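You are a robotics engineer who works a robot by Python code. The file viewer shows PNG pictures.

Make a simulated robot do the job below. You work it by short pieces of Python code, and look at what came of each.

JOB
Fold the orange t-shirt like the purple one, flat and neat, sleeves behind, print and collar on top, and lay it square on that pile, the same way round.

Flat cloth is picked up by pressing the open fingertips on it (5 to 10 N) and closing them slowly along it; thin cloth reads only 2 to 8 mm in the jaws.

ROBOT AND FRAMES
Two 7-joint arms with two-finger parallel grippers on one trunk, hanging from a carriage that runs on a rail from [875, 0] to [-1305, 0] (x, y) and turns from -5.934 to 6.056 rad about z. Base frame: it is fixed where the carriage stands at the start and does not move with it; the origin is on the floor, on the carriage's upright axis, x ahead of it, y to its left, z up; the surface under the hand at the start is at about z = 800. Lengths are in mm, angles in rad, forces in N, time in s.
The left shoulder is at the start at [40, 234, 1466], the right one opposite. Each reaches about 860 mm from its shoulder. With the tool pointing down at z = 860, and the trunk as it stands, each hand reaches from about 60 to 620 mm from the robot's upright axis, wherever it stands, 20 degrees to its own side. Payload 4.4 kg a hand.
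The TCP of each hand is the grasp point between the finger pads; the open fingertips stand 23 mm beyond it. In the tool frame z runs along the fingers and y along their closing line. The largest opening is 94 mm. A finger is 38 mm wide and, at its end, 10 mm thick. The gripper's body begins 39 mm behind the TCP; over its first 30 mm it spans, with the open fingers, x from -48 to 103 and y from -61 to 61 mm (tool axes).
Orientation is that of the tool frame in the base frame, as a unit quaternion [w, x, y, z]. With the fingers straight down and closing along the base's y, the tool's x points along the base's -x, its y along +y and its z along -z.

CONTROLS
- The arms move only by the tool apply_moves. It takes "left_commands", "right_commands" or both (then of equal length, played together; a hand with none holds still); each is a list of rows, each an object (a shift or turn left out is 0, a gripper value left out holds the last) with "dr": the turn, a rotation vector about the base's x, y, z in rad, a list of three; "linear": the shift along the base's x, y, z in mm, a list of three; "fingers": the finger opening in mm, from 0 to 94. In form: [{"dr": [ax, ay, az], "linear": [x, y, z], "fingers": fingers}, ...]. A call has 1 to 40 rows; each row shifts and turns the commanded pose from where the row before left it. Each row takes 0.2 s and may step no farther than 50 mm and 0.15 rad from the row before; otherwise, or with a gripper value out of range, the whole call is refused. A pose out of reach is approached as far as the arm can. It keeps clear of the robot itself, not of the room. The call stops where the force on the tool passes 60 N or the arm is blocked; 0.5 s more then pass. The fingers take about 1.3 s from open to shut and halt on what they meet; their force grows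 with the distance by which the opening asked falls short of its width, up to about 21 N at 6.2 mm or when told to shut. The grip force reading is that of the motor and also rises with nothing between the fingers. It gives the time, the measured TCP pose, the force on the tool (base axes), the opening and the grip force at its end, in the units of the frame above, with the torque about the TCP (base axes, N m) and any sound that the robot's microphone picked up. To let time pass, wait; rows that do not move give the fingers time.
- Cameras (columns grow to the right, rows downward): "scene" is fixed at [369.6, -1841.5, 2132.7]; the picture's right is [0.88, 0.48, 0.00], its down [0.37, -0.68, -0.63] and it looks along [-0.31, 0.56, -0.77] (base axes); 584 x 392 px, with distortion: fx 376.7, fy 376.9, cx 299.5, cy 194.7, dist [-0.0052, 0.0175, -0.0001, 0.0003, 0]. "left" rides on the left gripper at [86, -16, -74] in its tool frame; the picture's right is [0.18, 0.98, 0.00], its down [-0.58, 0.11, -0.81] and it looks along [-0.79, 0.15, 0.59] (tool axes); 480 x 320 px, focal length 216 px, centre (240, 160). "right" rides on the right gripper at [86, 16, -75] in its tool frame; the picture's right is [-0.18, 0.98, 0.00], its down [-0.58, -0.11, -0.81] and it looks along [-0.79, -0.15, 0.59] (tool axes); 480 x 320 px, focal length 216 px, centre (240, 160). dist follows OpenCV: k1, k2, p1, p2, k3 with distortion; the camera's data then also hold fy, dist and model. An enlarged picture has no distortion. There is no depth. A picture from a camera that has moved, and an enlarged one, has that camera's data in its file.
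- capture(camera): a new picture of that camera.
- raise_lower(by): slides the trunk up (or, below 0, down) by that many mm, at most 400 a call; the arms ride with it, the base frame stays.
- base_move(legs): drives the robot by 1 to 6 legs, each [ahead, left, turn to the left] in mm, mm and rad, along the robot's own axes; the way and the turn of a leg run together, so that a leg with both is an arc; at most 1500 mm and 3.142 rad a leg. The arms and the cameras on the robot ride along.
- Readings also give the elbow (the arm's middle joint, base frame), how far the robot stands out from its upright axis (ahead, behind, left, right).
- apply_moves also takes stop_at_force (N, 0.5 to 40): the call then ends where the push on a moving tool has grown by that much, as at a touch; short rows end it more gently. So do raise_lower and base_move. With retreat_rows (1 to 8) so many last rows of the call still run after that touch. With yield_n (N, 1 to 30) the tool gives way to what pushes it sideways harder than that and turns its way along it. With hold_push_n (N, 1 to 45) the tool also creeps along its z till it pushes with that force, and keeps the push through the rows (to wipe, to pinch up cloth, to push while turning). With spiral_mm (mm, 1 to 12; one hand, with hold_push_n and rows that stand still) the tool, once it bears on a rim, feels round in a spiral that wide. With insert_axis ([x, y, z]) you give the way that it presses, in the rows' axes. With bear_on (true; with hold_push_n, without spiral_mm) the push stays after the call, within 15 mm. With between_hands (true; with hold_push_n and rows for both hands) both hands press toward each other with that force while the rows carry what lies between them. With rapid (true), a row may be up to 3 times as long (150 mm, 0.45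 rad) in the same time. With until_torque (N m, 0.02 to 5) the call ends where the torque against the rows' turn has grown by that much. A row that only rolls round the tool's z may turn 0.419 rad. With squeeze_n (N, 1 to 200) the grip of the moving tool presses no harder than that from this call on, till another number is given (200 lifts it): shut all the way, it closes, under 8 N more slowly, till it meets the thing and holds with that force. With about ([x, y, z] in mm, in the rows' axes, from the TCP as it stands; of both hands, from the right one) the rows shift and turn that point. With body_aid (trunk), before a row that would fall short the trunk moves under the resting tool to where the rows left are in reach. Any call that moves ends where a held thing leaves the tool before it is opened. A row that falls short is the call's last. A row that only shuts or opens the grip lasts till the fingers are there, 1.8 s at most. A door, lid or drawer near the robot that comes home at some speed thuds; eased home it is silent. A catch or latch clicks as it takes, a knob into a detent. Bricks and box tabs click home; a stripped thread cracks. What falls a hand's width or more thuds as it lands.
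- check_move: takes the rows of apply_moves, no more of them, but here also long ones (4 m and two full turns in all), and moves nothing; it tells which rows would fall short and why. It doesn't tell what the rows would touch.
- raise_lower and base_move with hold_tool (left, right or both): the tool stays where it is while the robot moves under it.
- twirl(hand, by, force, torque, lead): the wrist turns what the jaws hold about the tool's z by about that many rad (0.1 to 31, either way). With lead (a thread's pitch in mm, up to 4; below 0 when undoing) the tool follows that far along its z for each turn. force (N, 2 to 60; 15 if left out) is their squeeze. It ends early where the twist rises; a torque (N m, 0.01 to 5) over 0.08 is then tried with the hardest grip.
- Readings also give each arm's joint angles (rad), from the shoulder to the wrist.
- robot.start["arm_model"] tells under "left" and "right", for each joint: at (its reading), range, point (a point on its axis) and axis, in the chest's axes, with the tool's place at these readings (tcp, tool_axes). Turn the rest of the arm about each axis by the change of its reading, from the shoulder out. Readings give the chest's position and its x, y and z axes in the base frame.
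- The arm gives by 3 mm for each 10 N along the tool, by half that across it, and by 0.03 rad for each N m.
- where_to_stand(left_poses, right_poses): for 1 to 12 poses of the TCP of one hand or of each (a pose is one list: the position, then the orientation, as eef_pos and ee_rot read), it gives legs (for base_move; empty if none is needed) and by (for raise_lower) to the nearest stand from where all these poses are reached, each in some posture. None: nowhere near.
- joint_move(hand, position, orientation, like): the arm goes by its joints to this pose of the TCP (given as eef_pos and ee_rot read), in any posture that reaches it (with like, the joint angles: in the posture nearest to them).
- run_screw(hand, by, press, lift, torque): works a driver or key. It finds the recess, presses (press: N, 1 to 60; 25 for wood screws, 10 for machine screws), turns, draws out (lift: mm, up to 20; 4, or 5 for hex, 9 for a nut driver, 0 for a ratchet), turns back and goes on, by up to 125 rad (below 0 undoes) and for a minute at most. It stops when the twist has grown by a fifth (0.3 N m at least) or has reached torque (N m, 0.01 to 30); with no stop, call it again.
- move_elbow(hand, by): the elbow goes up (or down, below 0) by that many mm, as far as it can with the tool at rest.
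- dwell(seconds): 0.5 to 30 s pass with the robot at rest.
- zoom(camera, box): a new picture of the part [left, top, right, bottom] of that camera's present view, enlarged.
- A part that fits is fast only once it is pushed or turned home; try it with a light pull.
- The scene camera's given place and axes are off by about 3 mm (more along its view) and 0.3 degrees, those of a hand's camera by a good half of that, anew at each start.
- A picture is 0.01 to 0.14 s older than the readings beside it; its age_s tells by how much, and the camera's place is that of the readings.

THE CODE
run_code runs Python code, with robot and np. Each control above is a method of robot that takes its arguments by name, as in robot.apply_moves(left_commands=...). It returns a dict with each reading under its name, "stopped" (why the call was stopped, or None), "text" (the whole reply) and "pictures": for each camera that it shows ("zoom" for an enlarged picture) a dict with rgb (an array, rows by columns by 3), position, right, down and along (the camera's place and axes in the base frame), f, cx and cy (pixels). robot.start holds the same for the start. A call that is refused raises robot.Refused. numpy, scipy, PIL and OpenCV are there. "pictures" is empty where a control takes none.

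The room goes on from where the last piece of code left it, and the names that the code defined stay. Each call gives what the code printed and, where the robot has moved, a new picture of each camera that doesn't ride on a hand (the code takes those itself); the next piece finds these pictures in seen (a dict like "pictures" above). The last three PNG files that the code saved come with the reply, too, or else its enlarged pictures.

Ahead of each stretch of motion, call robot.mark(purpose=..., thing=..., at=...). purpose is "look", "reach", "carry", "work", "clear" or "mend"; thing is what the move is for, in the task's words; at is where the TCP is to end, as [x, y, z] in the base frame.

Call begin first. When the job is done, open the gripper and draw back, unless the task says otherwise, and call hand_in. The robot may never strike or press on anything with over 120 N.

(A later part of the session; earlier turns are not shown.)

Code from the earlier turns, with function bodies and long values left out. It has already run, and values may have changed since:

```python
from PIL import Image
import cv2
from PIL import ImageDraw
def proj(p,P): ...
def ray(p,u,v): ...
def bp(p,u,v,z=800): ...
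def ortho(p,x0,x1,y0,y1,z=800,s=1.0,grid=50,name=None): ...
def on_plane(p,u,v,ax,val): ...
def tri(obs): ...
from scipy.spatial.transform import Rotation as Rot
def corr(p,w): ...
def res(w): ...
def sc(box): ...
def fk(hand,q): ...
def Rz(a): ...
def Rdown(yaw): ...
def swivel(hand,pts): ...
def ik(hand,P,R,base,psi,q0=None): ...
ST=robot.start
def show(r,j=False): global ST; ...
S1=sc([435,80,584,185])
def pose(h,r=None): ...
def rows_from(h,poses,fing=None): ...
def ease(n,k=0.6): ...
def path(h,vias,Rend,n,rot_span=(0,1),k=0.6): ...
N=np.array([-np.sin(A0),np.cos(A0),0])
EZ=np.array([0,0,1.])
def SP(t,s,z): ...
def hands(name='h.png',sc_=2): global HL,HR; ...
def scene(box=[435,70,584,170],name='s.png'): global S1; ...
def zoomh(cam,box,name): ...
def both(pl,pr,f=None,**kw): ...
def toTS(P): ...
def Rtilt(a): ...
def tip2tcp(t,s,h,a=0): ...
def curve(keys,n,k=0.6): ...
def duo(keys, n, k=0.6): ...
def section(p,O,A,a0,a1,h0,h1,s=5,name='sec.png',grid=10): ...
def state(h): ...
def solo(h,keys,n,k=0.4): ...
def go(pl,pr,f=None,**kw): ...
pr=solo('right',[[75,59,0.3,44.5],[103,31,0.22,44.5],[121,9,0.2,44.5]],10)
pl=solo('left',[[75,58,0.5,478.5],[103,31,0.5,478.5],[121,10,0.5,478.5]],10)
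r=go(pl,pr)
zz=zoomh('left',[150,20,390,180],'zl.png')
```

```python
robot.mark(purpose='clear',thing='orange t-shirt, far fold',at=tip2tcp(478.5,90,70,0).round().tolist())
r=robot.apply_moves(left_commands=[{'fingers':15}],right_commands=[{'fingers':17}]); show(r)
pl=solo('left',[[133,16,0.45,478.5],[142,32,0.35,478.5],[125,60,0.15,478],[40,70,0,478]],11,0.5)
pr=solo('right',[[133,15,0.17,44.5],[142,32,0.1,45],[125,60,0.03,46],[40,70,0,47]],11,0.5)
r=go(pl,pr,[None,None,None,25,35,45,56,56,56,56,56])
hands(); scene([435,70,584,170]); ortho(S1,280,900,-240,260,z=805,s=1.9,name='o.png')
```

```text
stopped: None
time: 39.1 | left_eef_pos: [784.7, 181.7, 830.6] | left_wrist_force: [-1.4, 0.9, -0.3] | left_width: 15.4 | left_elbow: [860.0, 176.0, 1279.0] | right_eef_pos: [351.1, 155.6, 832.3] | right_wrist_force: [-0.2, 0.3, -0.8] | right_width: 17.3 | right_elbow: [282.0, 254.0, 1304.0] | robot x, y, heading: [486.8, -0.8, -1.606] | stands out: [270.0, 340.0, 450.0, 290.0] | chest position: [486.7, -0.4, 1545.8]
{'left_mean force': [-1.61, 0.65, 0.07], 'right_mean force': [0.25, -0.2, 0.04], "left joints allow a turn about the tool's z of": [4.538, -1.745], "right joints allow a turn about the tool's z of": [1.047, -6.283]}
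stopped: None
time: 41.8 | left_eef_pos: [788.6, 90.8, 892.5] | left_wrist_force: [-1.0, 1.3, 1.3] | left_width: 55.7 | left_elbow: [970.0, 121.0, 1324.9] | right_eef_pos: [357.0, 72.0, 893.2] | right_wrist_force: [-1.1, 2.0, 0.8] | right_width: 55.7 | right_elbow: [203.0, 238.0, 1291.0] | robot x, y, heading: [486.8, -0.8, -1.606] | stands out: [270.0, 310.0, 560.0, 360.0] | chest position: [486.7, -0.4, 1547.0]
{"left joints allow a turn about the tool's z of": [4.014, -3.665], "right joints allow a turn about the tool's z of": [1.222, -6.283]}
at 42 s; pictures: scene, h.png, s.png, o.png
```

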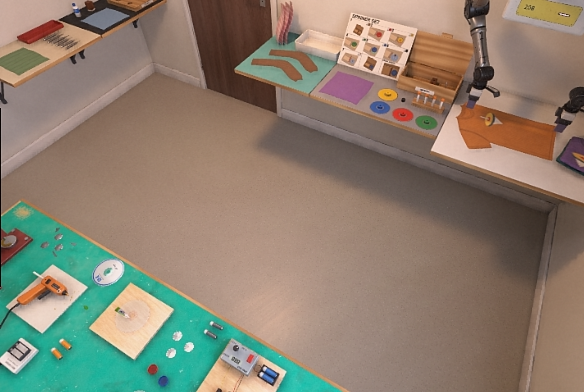

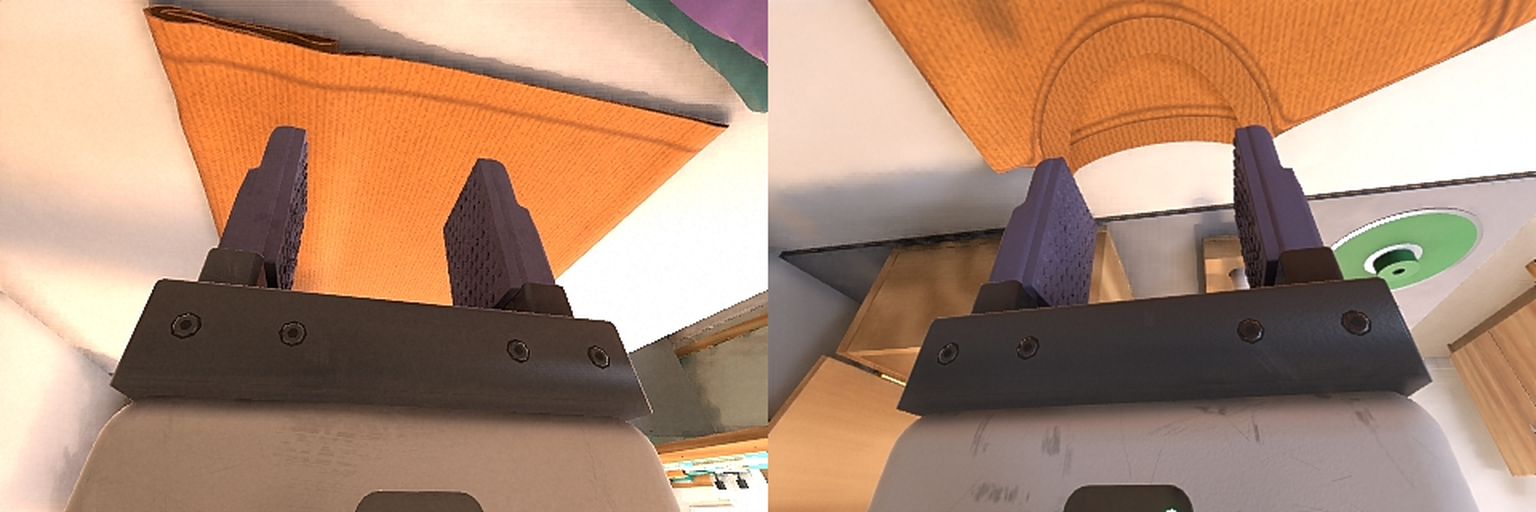

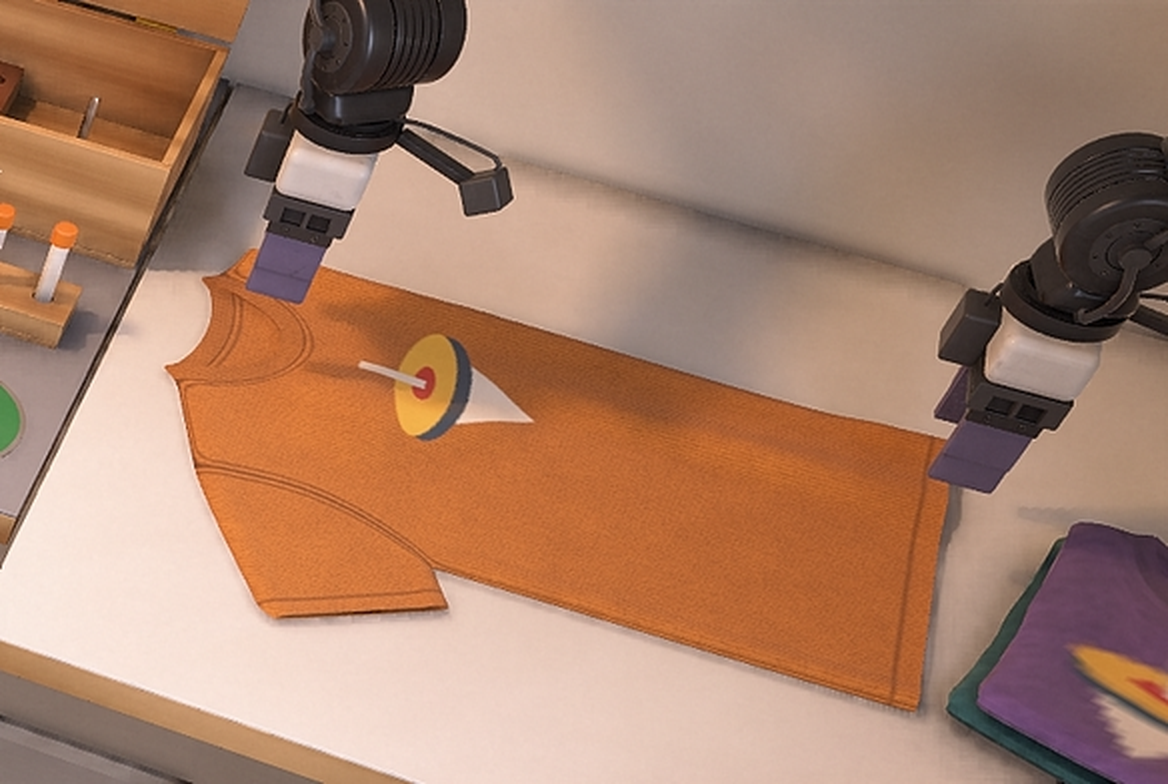

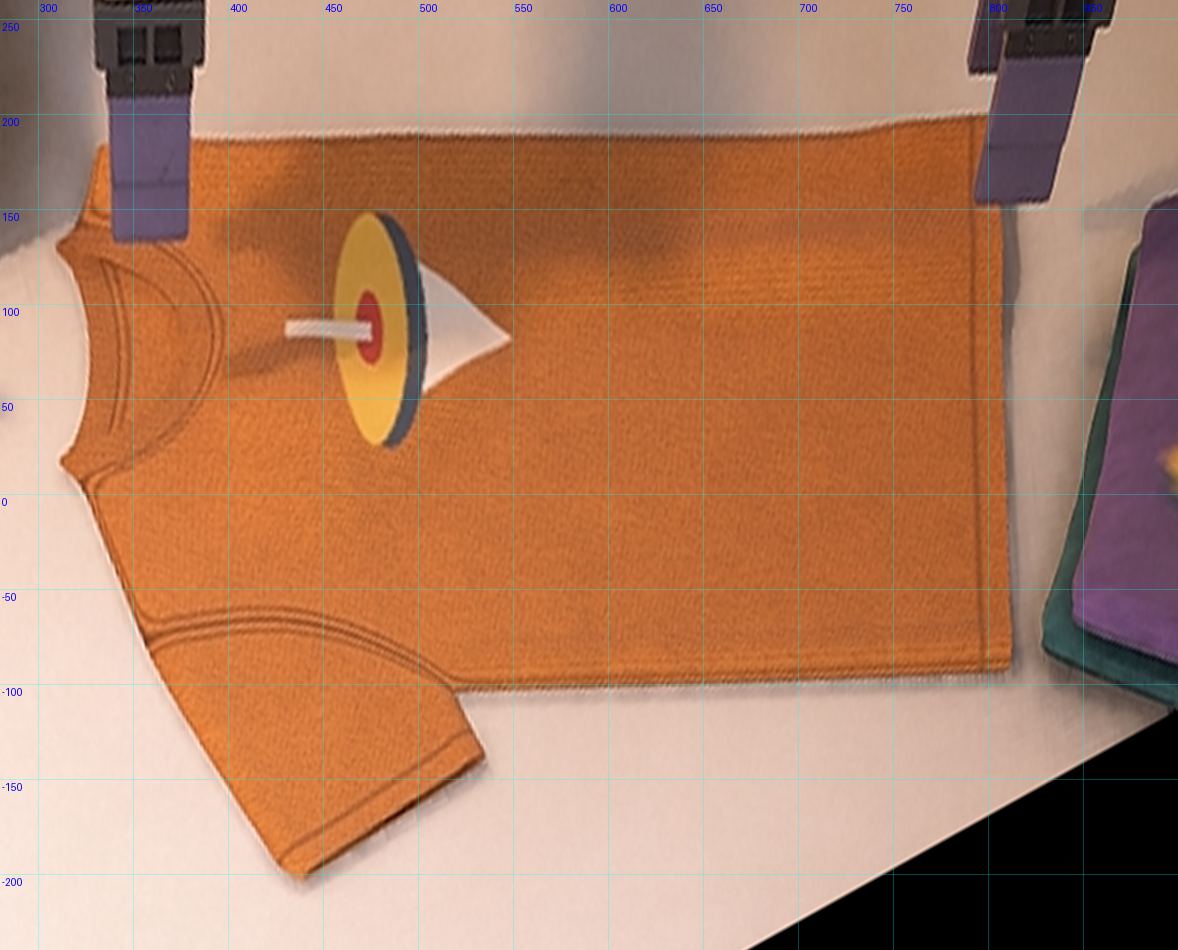

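```python
print('hem -y',bp(HL,727/1.6,125/1.6,803),bp(S1,920/2,711/2,803),'armpit',bp(S1,435/2,570/2,803))
print('hem +y',bp(HL,146/1.6,12/1.6,808),'flap edge',bp(HL,338/1.6,45/1.6,804))
print('shoulder +y',tri([(HR,(1000-768)/1.6,172/1.6),(S1,247/2,251/2)]))
print('collar tip -y',bp(S1,165/2,367/2,803),'print tip',bp(S1,533/2,421/2,805))
for x0 in [487,440,410]:
  B=(x0,-1.606,1546)
  for h,x,yaw in [('left',787,0.04),('right',352,np.pi+0.04)]:
    for psi in [45,65,85]:
        q,c,pts=ik(h,[x,165,1015],Rdown(yaw),B,np.radians(psi))
        print(x0,h,psi,q,'%.4f'%c,pts[3].round())
```

```text
hem -y [811.65 -89.83 803.  ] [815.36 -89.13 803.  ] armpit [ 521.46 -104.29  803.  ]
hem +y [800.94 189.56 808.  ] flap edge [804.41 114.51 804.  ]
shoulder +y (array([330.75, 160.15, 816.55]), [array([ 0.2, -0.5]), array([-0.1, -0.4])])
collar tip -y [312.4   18.03 803.  ] print tip [549.18  80.62 805.  ]
487 left 45 [-1.15  0.88 -0.74  2.   -0.56 -0.81 -0.05] 0.0039 [1002.  166. 1421.]
487 left 65 [-1.1   0.91 -0.82  2.   -0.58 -0.83  0.02] 0.0000 [1010.  152. 1416.]
487 left 85 [-0.66  1.04 -1.4   2.   -0.62 -1.01  0.34] 0.0000 [1031.   70. 1372.]
487 right 45 [-1.15  0.43 -0.72  2.01 -0.61 -0.97 -0.59] 0.0000 [ 126.  283. 1382.]
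487 right 65 [-0.91  0.6  -1.05  2.01 -0.6  -1.14 -0.3 ] 0.0000 [  71.  222. 1335.]
487 right 85 [-0.59  0.69 -1.46  2.01 -0.53 -1.31 -0.02] 0.0000 [  45.  144. 1286.]
440 left 45 [-1.15  1.   -0.75  1.97 -0.59 -0.74  0.1 ] 0.0061 [ 982.  134. 1435.]
440 left 65 [-1.15  1.   -0.76  1.97 -0.6  -0.73  0.12] 0.0000 [ 984.  132. 1436.]
440 left 85 [-0.69  1.13 -1.37  1.97 -0.67 -0.9   0.43] 0.0000 [1002.   55. 1397.]
440 right 45 [-1.12  0.33 -0.78  1.96 -0.68 -1.02 -0.59] 0.0000 [ 116.  287. 1368.]
440 right 65 [-0.88  0.49 -1.1   1.96  2.51  1.21  2.82] 0.0000 [  63.  230. 1316.]
440 right 85 [-0.58  0.56 -1.47  1.96 -0.54 -1.38 -0.06] 0.0000 [  37.  155. 1266.]
410 left 45 [-1.15  1.06 -0.77  1.94 -0.63 -0.69  0.2 ] 0.0077 [ 966.  115. 1444.]
410 left 65 [-1.15  1.07 -0.77  1.94 -0.64 -0.69  0.22] 0.0002 [ 967.  113. 1445.]
410 left 85 [-0.71  1.18 -1.35  1.94 -0.71 -0.84  0.5 ] 0.0000 [ 981.   46. 1412.]
410 right 45 [-1.1   0.26 -0.83  1.92 -0.72 -1.05 -0.59] 0.0000 [ 110.  288. 1360.]
410 right 65 [-0.86  0.41 -1.13  1.92  2.49  1.24  2.81] 0.0000 [  59.  233. 1306.]
410 right 85 [-0.58  0.48 -1.48  1.92 -0.54 -1.41 -0.07] 0.0000 [  34.  160. 1255.]
at 42 s; pictures: none, as the robot has not moved
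```

```python
A0=np.radians(2.15); U=np.array([np.cos(A0),np.sin(A0),0]); N=np.array([-np.sin(A0),np.cos(A0),0]); C0=np.array([310.5,74.5,0])
RGH={'left':Rdown(A0),'right':Rdown(A0+np.pi)}
def Rt(h,a): return Rot.from_rotvec(-U*a).as_matrix()@RGH[h]
def solo(h,keys,n,k=0.4):
    c=curve([state(h)]+keys,n,k); return [(SP(x[3],x[0],800+x[1])-23*Rt(h,x[2])[:,2],Rt(h,x[2])) for x in c]
gL=SP(475,-96,0); gR=SP(47,-96,0); print(gL,gR)
robot.mark(purpose='reach',thing='orange t-shirt, near fold line at shoulder and hem',at=(gL+826*EZ).round().tolist())
r=robot.base_move(legs=[[0,-40,0]],hold_tool='both'); show(r)
n=22
pl=path('left',[gL+[0,20,880],gL+855*EZ],RGH['left'],n,k=0.3)
pr=path('right',[gR+[0,20,885],gR+855*EZ],RGH['right'],n,k=0.3)
p0,R0_=pose('right'); yaw0=np.arctan2(R0_[1,0],R0_[0,0])
pr=[(P,Rdown(yaw0+(A0+np.pi-yaw0)*(i+1)/n)) for i,(P,_) in enumerate(pr)]
r=go(pl,pr,[50]*n)
print(ST['right_joint angles'])
hands(); scene([435,70,584,170])
a=ortho(HL,640,900,-130,200,z=803,s=2.3,grid=20); b=ortho(HR,280,540,-130,200,z=803,s=2.3,grid=20)
Image.fromarray(np.hstack([np.array(a),np.array(b)])).save('o.png')
```

```text
[788.77  -3.61   0.  ] [361.07 -19.67   0.  ]
stopped: None
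time: 43.4 | left_eef_pos: [789.1, 91.2, 892.3] | left_wrist_force: [-1.5, 0.7, 0.8] | left_width: 55.7 | left_elbow: [948.0, 113.0, 1339.0] | right_eef_pos: [358.0, 71.9, 892.6] | right_wrist_force: [-0.6, 0.9, 1.1] | right_width: 55.7 | right_elbow: [198.0, 239.0, 1286.0] | robot x, y, heading: [448.6, 1.7, -1.607] | stands out: [270.0, 310.0, 580.0, 330.0] | chest position: [446.9, 0.2, 1546.9]
stopped: None
time: 48.2 | left_eef_pos: [789.1, -3.4, 855.3] | left_wrist_force: [-0.8, 0.7, 1.7] | left_width: 49.7 | left_elbow: [943.0, 56.0, 1300.0] | right_eef_pos: [361.7, -19.5, 854.9] | right_wrist_force: [0.8, 0.2, 1.0] | right_width: 49.9 | right_elbow: [86.0, -26.0, 1193.0] | robot x, y, heading: [448.5, 1.8, -1.607] | stands out: [270.0, 140.0, 580.0, 430.0] | chest position: [446.8, 0.3, 1547.3]
{"left joints allow a turn about the tool's z of": [4.014, -3.84], "right joints allow a turn about the tool's z of": [3.665, -3.665]}
[0.002, 0.422, -1.623, 1.52, -0.023, -1.1, -0.021]
at 48 s; pictures: scene, h.png, s.png, o.png
```

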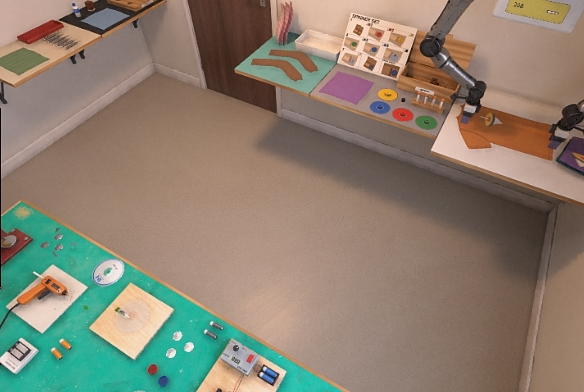

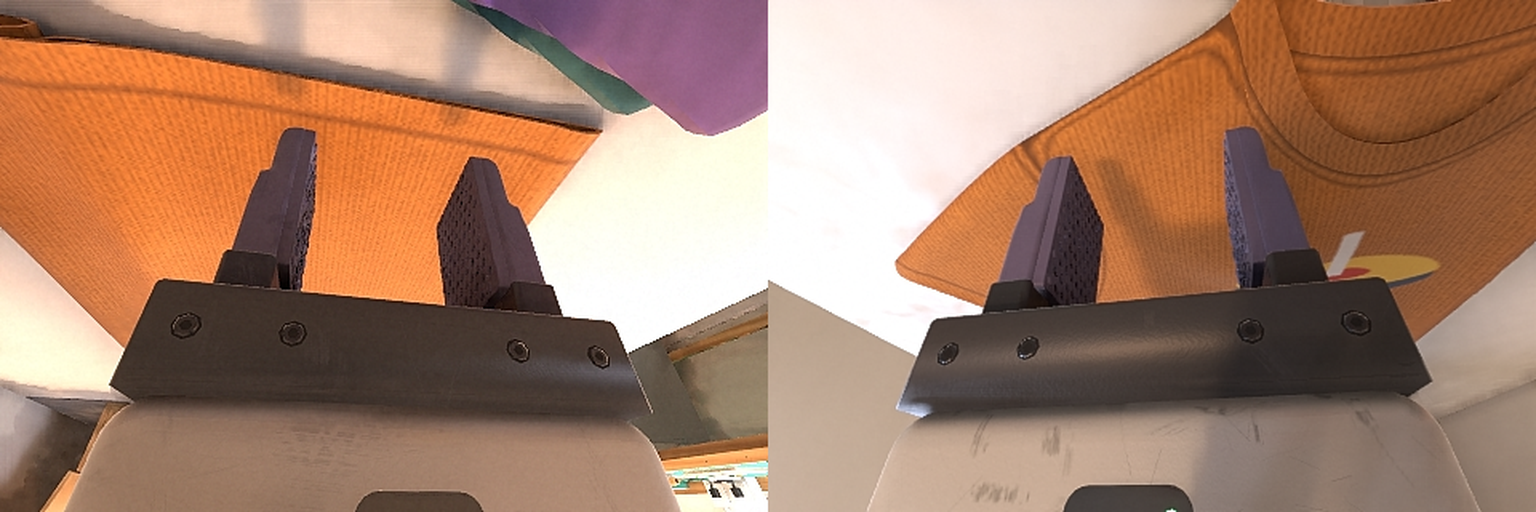

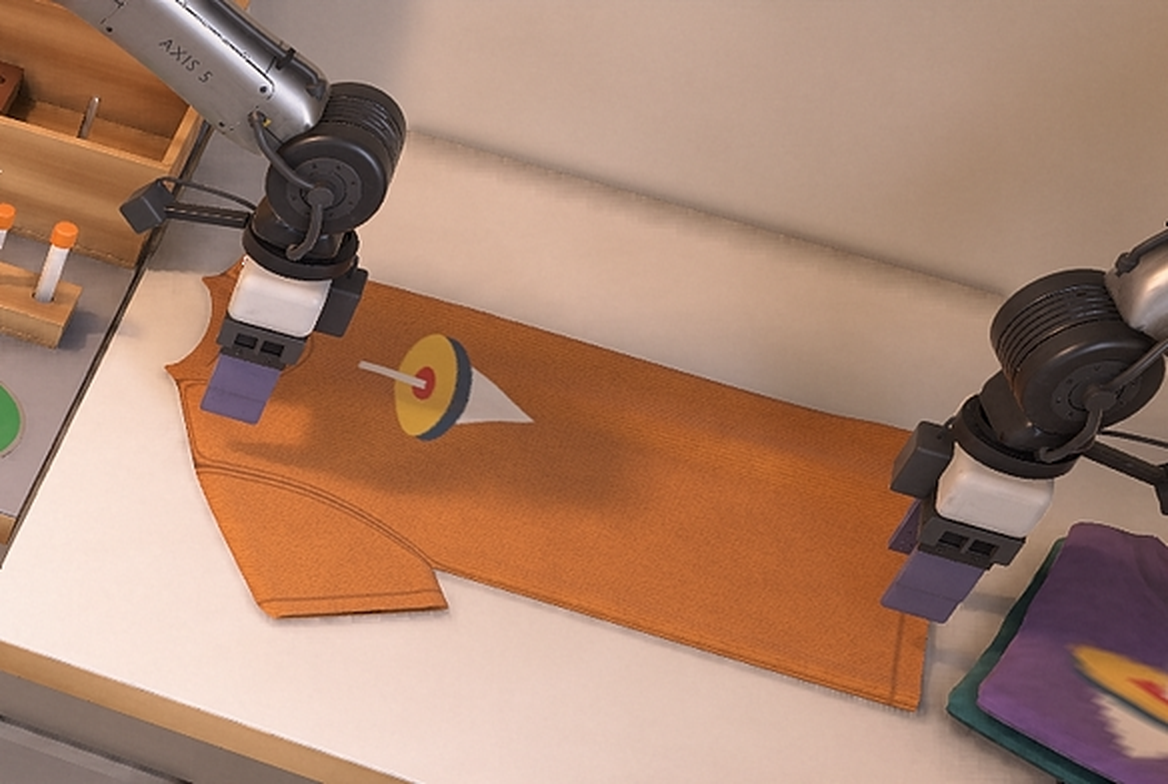

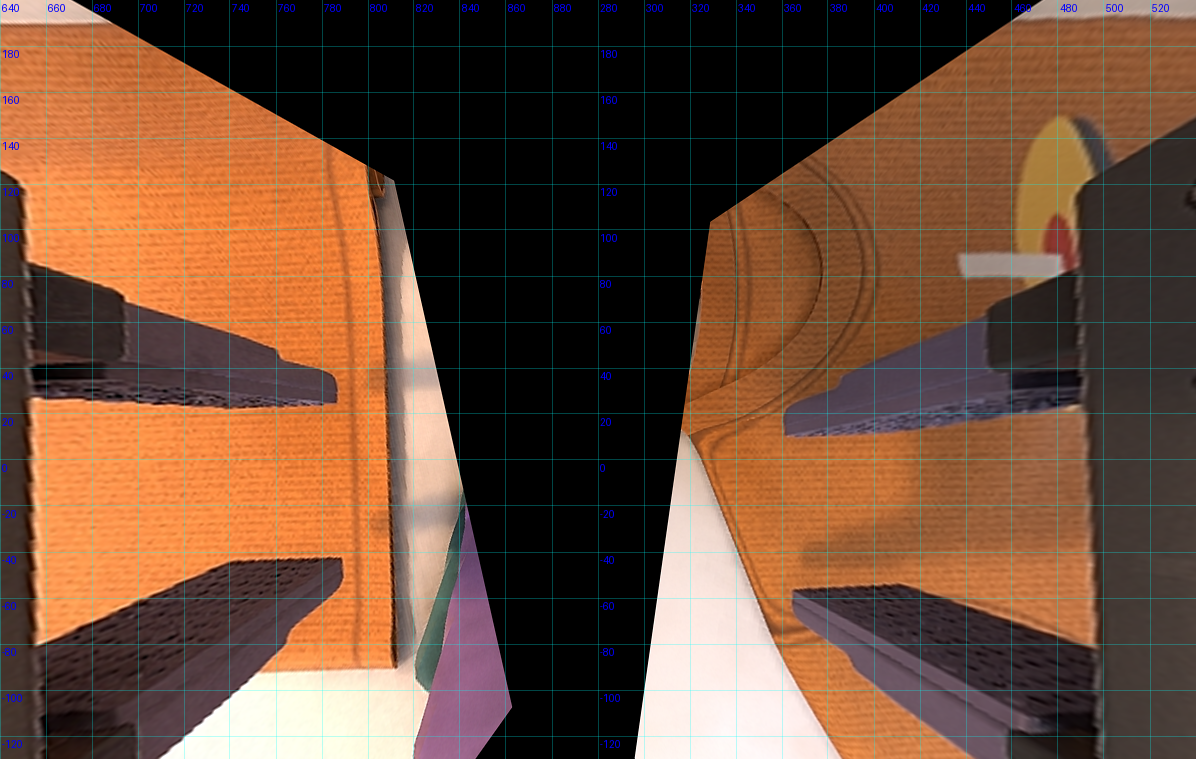

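```python
gL=SP(474,-96,0); gR=SP(46,-96,0)
r=go(path('left',[gL+828*EZ],RGH['left'],3),path('right',[gR+828*EZ],RGH['right'],3))
r=robot.apply_moves(left_commands=[{}]*8,right_commands=[{}]*8,hold_push_n=7); show(r)
if min(r['left_wrist_force'][2],r['right_wrist_force'][2])>5:
    robot.mark(purpose='work',thing='orange t-shirt, pinch the near fold line',at=(gL+826*EZ).round().tolist())
    cl=[{'fingers':w} for w in [43,36,29,22,15,0]]+[{}]*2
    r=robot.apply_moves(left_commands=cl,right_commands=cl,hold_push_n=7); show(r); print(r['left_gripper_force'],r['right_gripper_force'])
hands(); scene([435,70,584,170]); ortho(S1,280,900,-240,260,z=805,s=1.9,name='o.png')
```

```text
stopped: None
time: 49.2 | left_eef_pos: [787.1, -3.5, 828.2] | left_wrist_force: [-0.8, 0.0, 1.5] | left_width: 49.7 | left_elbow: [924.9, 52.0, 1281.0] | right_eef_pos: [359.5, -19.3, 828.1] | right_wrist_force: [-1.9, -0.2, 1.2] | right_width: 49.9 | right_elbow: [100.0, -25.0, 1188.0] | robot x, y, heading: [448.5, 1.8, -1.607] | stands out: [270.0, 140.0, 560.0, 420.0] | chest position: [446.7, 0.3, 1547.3]
{"left joints allow a turn about the tool's z of": [4.014, -3.84], "right joints allow a turn about the tool's z of": [3.665, -3.665]}
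stopped: None
time: 51.0 | left_eef_pos: [787.5, -3.7, 825.8] | left_wrist_force: [-0.9, 0.2, 7.2] | left_width: 49.7 | left_elbow: [923.0, 52.0, 1280.0] | right_eef_pos: [359.4, -19.6, 825.8] | right_wrist_force: [-2.3, 0.0, 4.9] | right_width: 49.9 | right_elbow: [101.0, -25.0, 1188.0] | robot x, y, heading: [448.5, 1.8, -1.607] | stands out: [270.0, 140.0, 560.0, 420.0] | chest position: [446.7, 0.3, 1547.3]
{'left_mean force': [-0.84, 0.1, 4.96], 'right_mean force': [-2.15, -0.07, 4.87], "left joints allow a turn about the tool's z of": [4.014, -3.84], "right joints allow a turn about the tool's z of": [3.491, -3.665]}
at 51 s; pictures: scene, h.png, s.png, o.png
```

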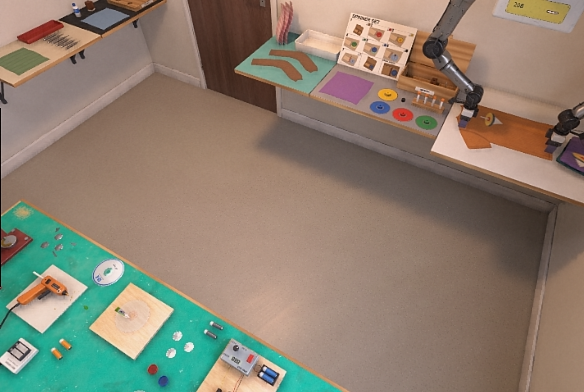

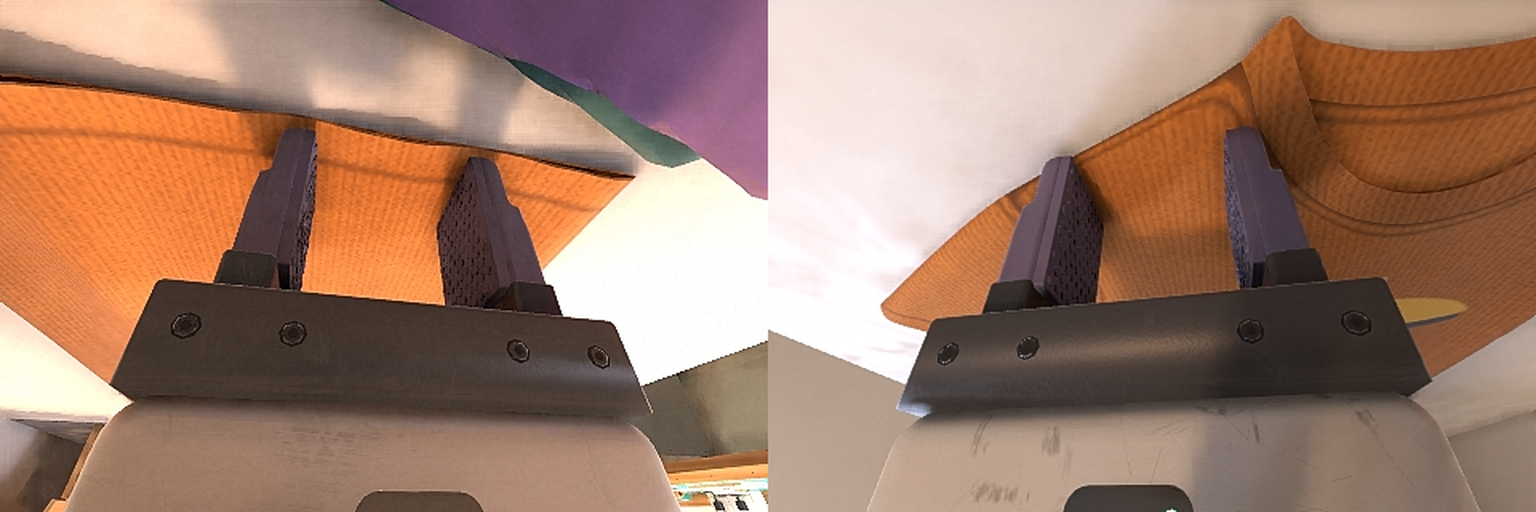

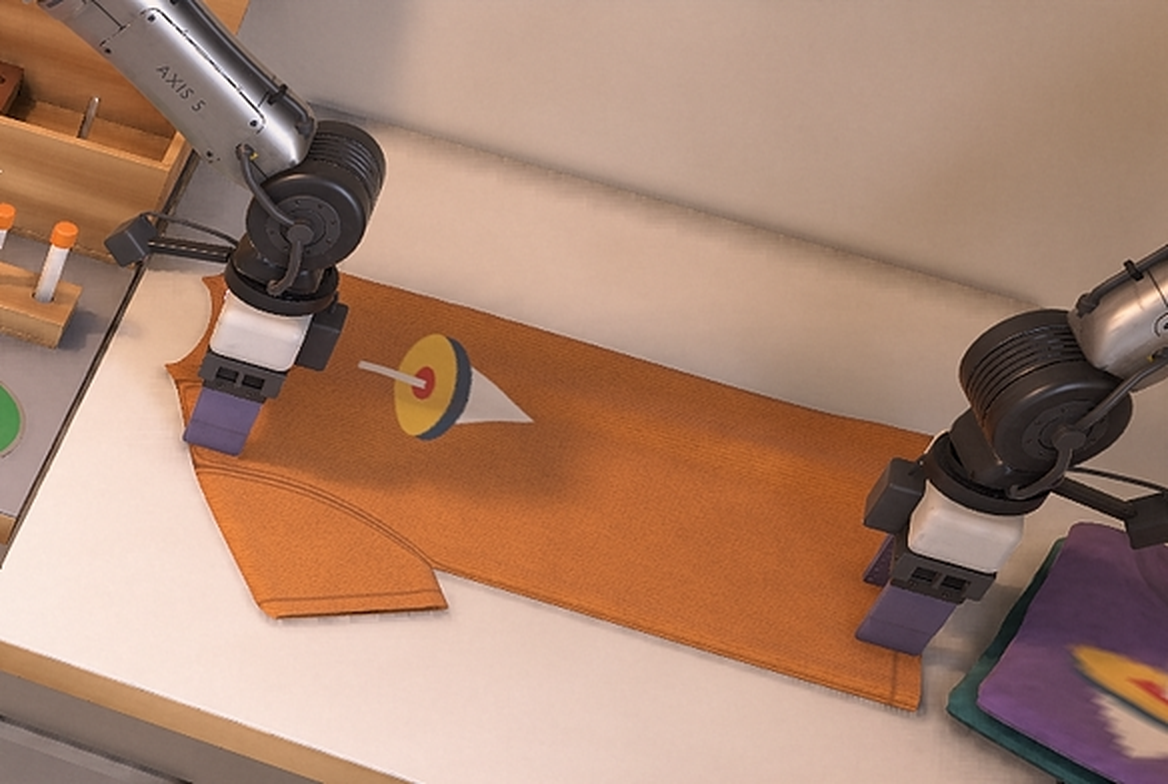

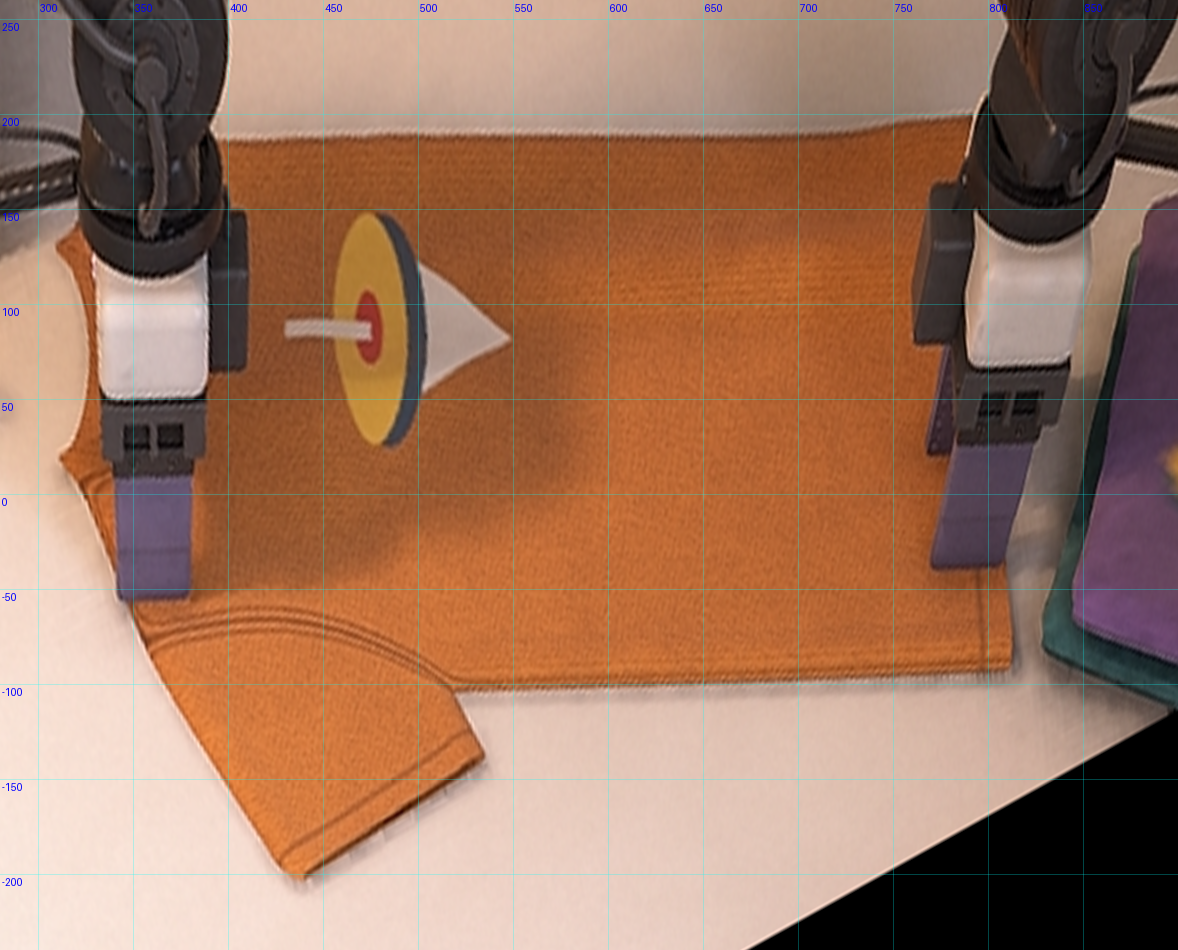

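```python
robot.mark(purpose='work',thing='orange t-shirt, pinch the near fold line',at=(gL+826*EZ).round().tolist())
cl=[{}]*3+[{'fingers':w} for w in [43,36,29,22,15,0]]+[{}]*2
r=robot.apply_moves(left_commands=cl,right_commands=cl,hold_push_n=7.5); show(r); print(r['left_gripper_force'],r['right_gripper_force'])
hands(); scene([435,70,584,170]); ortho(S1,280,900,-240,260,z=805,s=1.9,name='o.png')
```

```text
stopped: None
time: 56.4 | left_eef_pos: [787.7, -3.3, 825.9] | left_wrist_force: [-0.1, 1.2, 6.9] | left_width: 4.1 | left_elbow: [923.0, 52.0, 1279.0] | right_eef_pos: [360.5, -19.0, 825.7] | right_wrist_force: [-0.5, 1.7, 7.3] | right_width: 4.8 | right_elbow: [101.0, -24.0, 1188.0] | robot x, y, heading: [448.5, 1.8, -1.607] | stands out: [270.0, 140.0, 560.0, 420.0] | chest position: [447.0, 0.4, 1547.3]
{'left_mean force': [-1.08, 1.03, 7.26], 'right_mean force': [-1.65, 0.66, 7.36], "left joints allow a turn about the tool's z of": [4.014, -3.84], "right joints allow a turn about the tool's z of": [3.491, -3.665]}
20.9 21.1
at 56 s; pictures: scene, h.png, s.png, o.png
```

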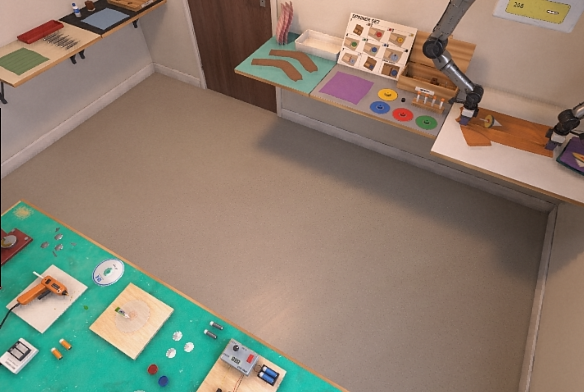

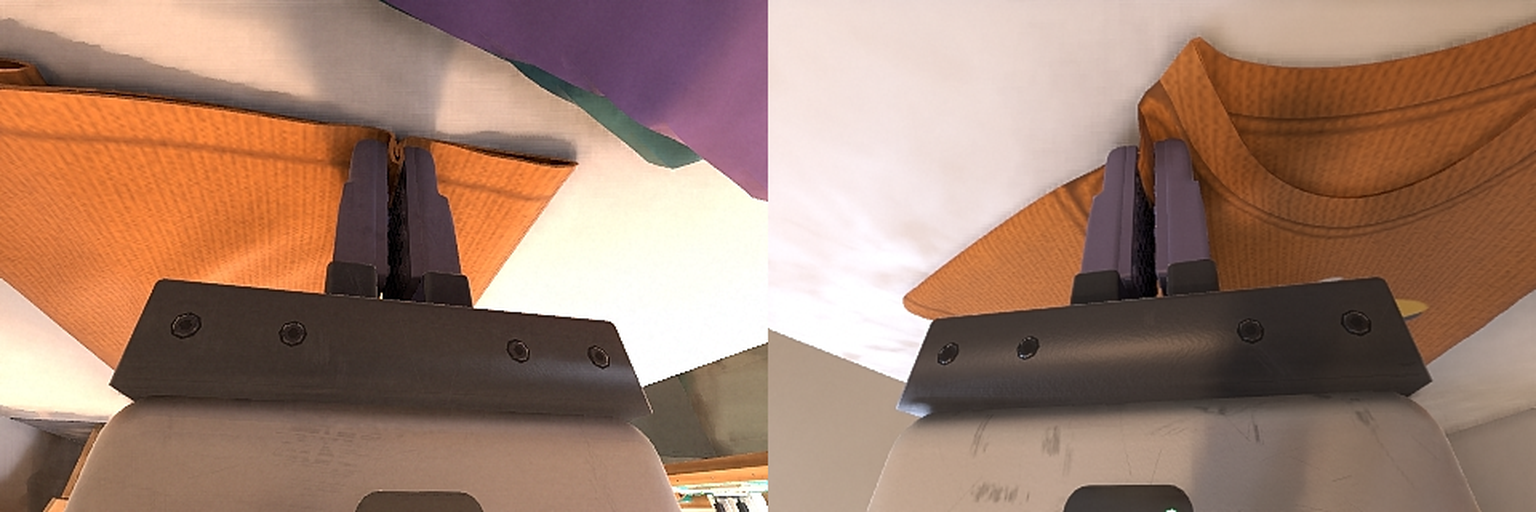

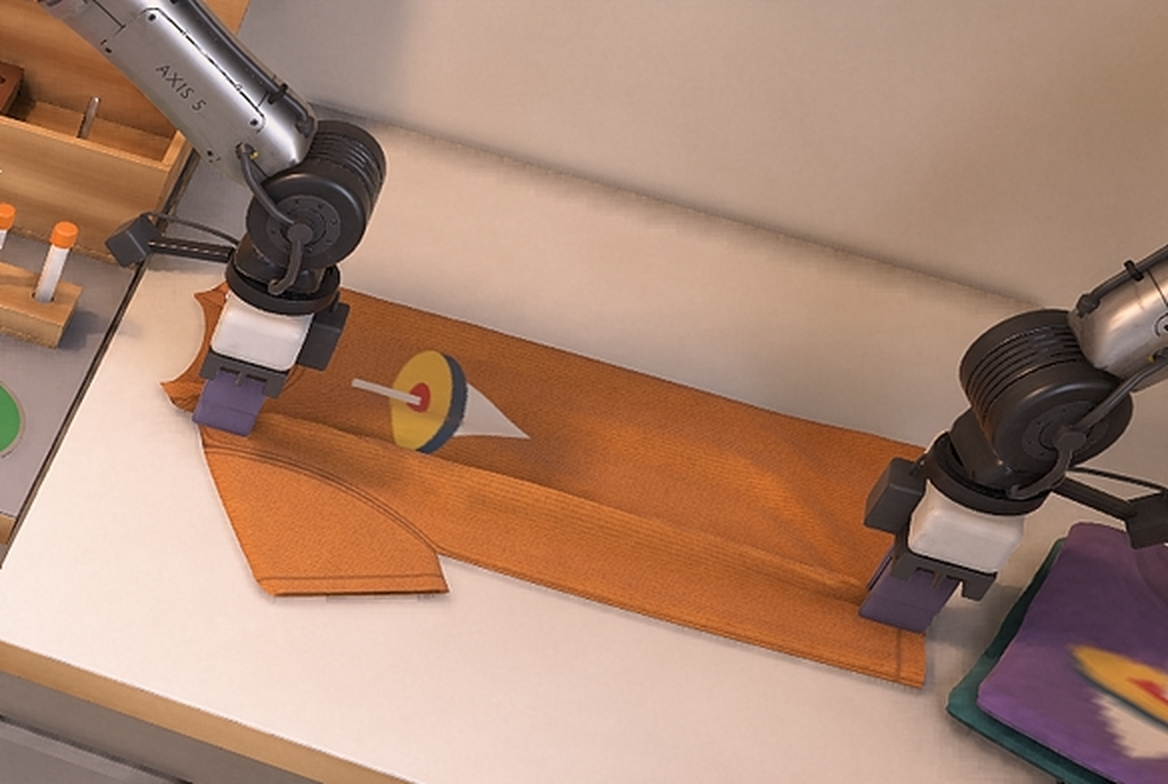

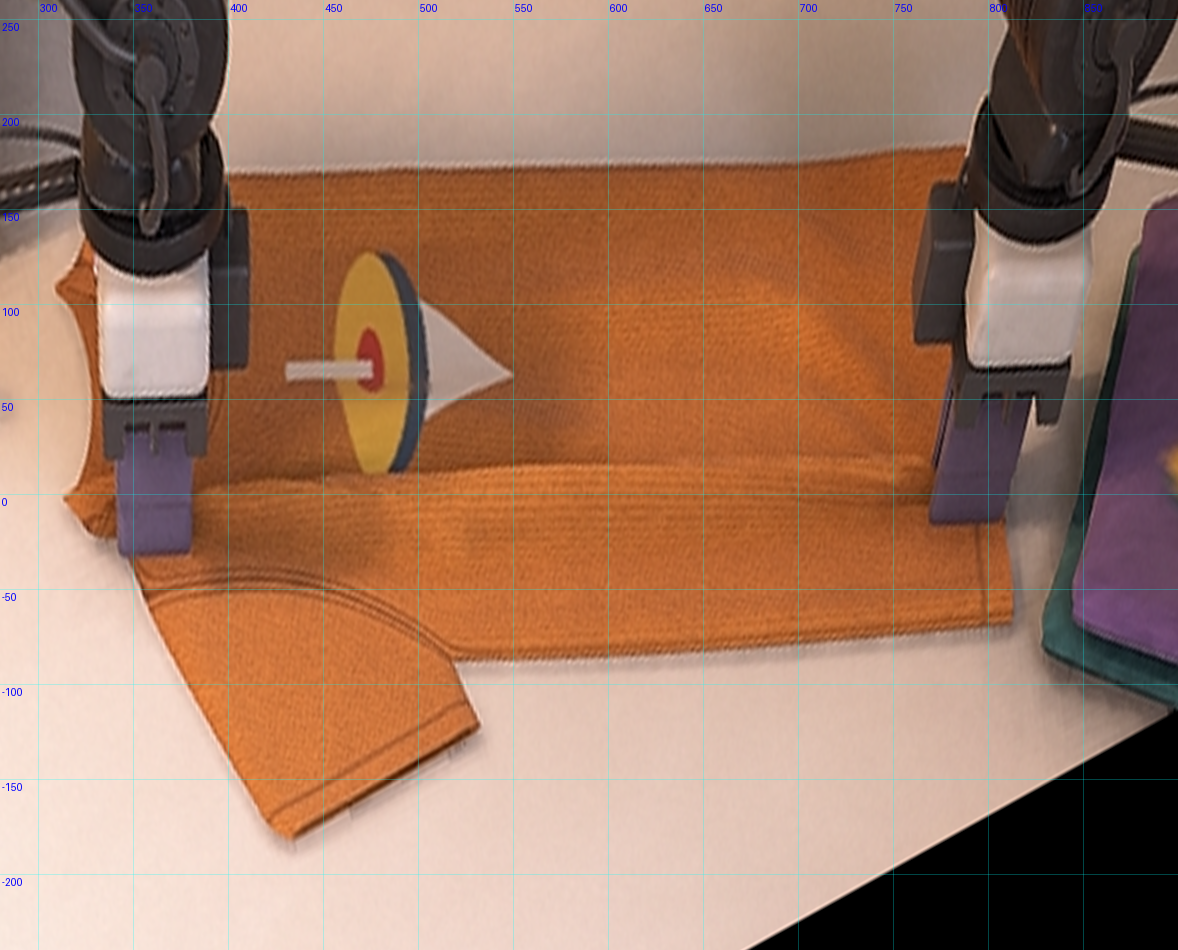

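```python
zoomh('left',[200,60,300,127],'zl.png')
print(state('left'),state('right'))
tl,tr=475.2,44.0
K=[[-91,24],[-42,85],[12,135],[60,177],[80,192]]
pl=solo('left',[[s,h,0,tl] for s,h in K],16,0.6); pr=solo('right',[[s,h,0,tr] for s,h in K],16,0.6)
print(robot.check_move(left_commands=rows_from('left',pl),right_commands=rows_from('right',pr))['text'])
```

```text
[-95.47   2.9   -0.01 474.09] [-95.31   2.7    0.    46.6 ]
every row is in reach
at 56 s; pictures: scene, zl.png
```

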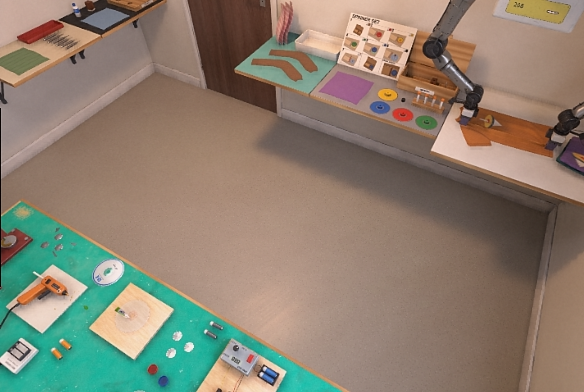

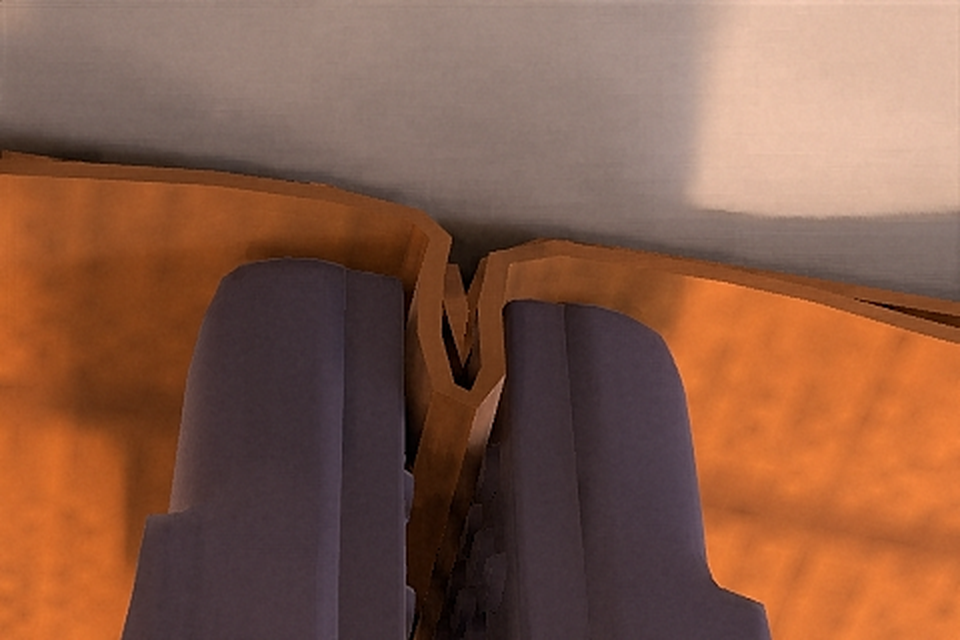

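```python
robot.mark(purpose='work',thing='orange t-shirt, lift near side to fold it under',at=pl[-1][0].round().tolist())
r=go(pl,pr)
hands(); scene([440,40,584,170]); 
zs=sc([455,70,545,150]); Image.fromarray(zs['rgb']).resize((1168,784),Image.LANCZOS).save('zs.png')
```

```text
stopped: None
time: 60.1 | left_eef_pos: [781.8, 171.5, 1012.8] | left_wrist_force: [-2.1, -1.2, -0.4] | left_width: 4.1 | left_elbow: [998.0, 96.0, 1409.0] | right_eef_pos: [349.9, 155.2, 1012.9] | right_wrist_force: [-1.2, -0.7, 1.4] | right_width: 4.6 | right_elbow: [38.0, 81.0, 1233.0] | robot x, y, heading: [448.5, 1.8, -1.607] | stands out: [270.0, 230.0, 630.0, 480.0] | chest position: [446.7, 0.3, 1546.6]
{"left joints allow a turn about the tool's z of": [3.665, -2.793], "right joints allow a turn about the tool's z of": [3.665, -3.84]}
at 61 s; pictures: scene, h.png, s.png, zs.png
```

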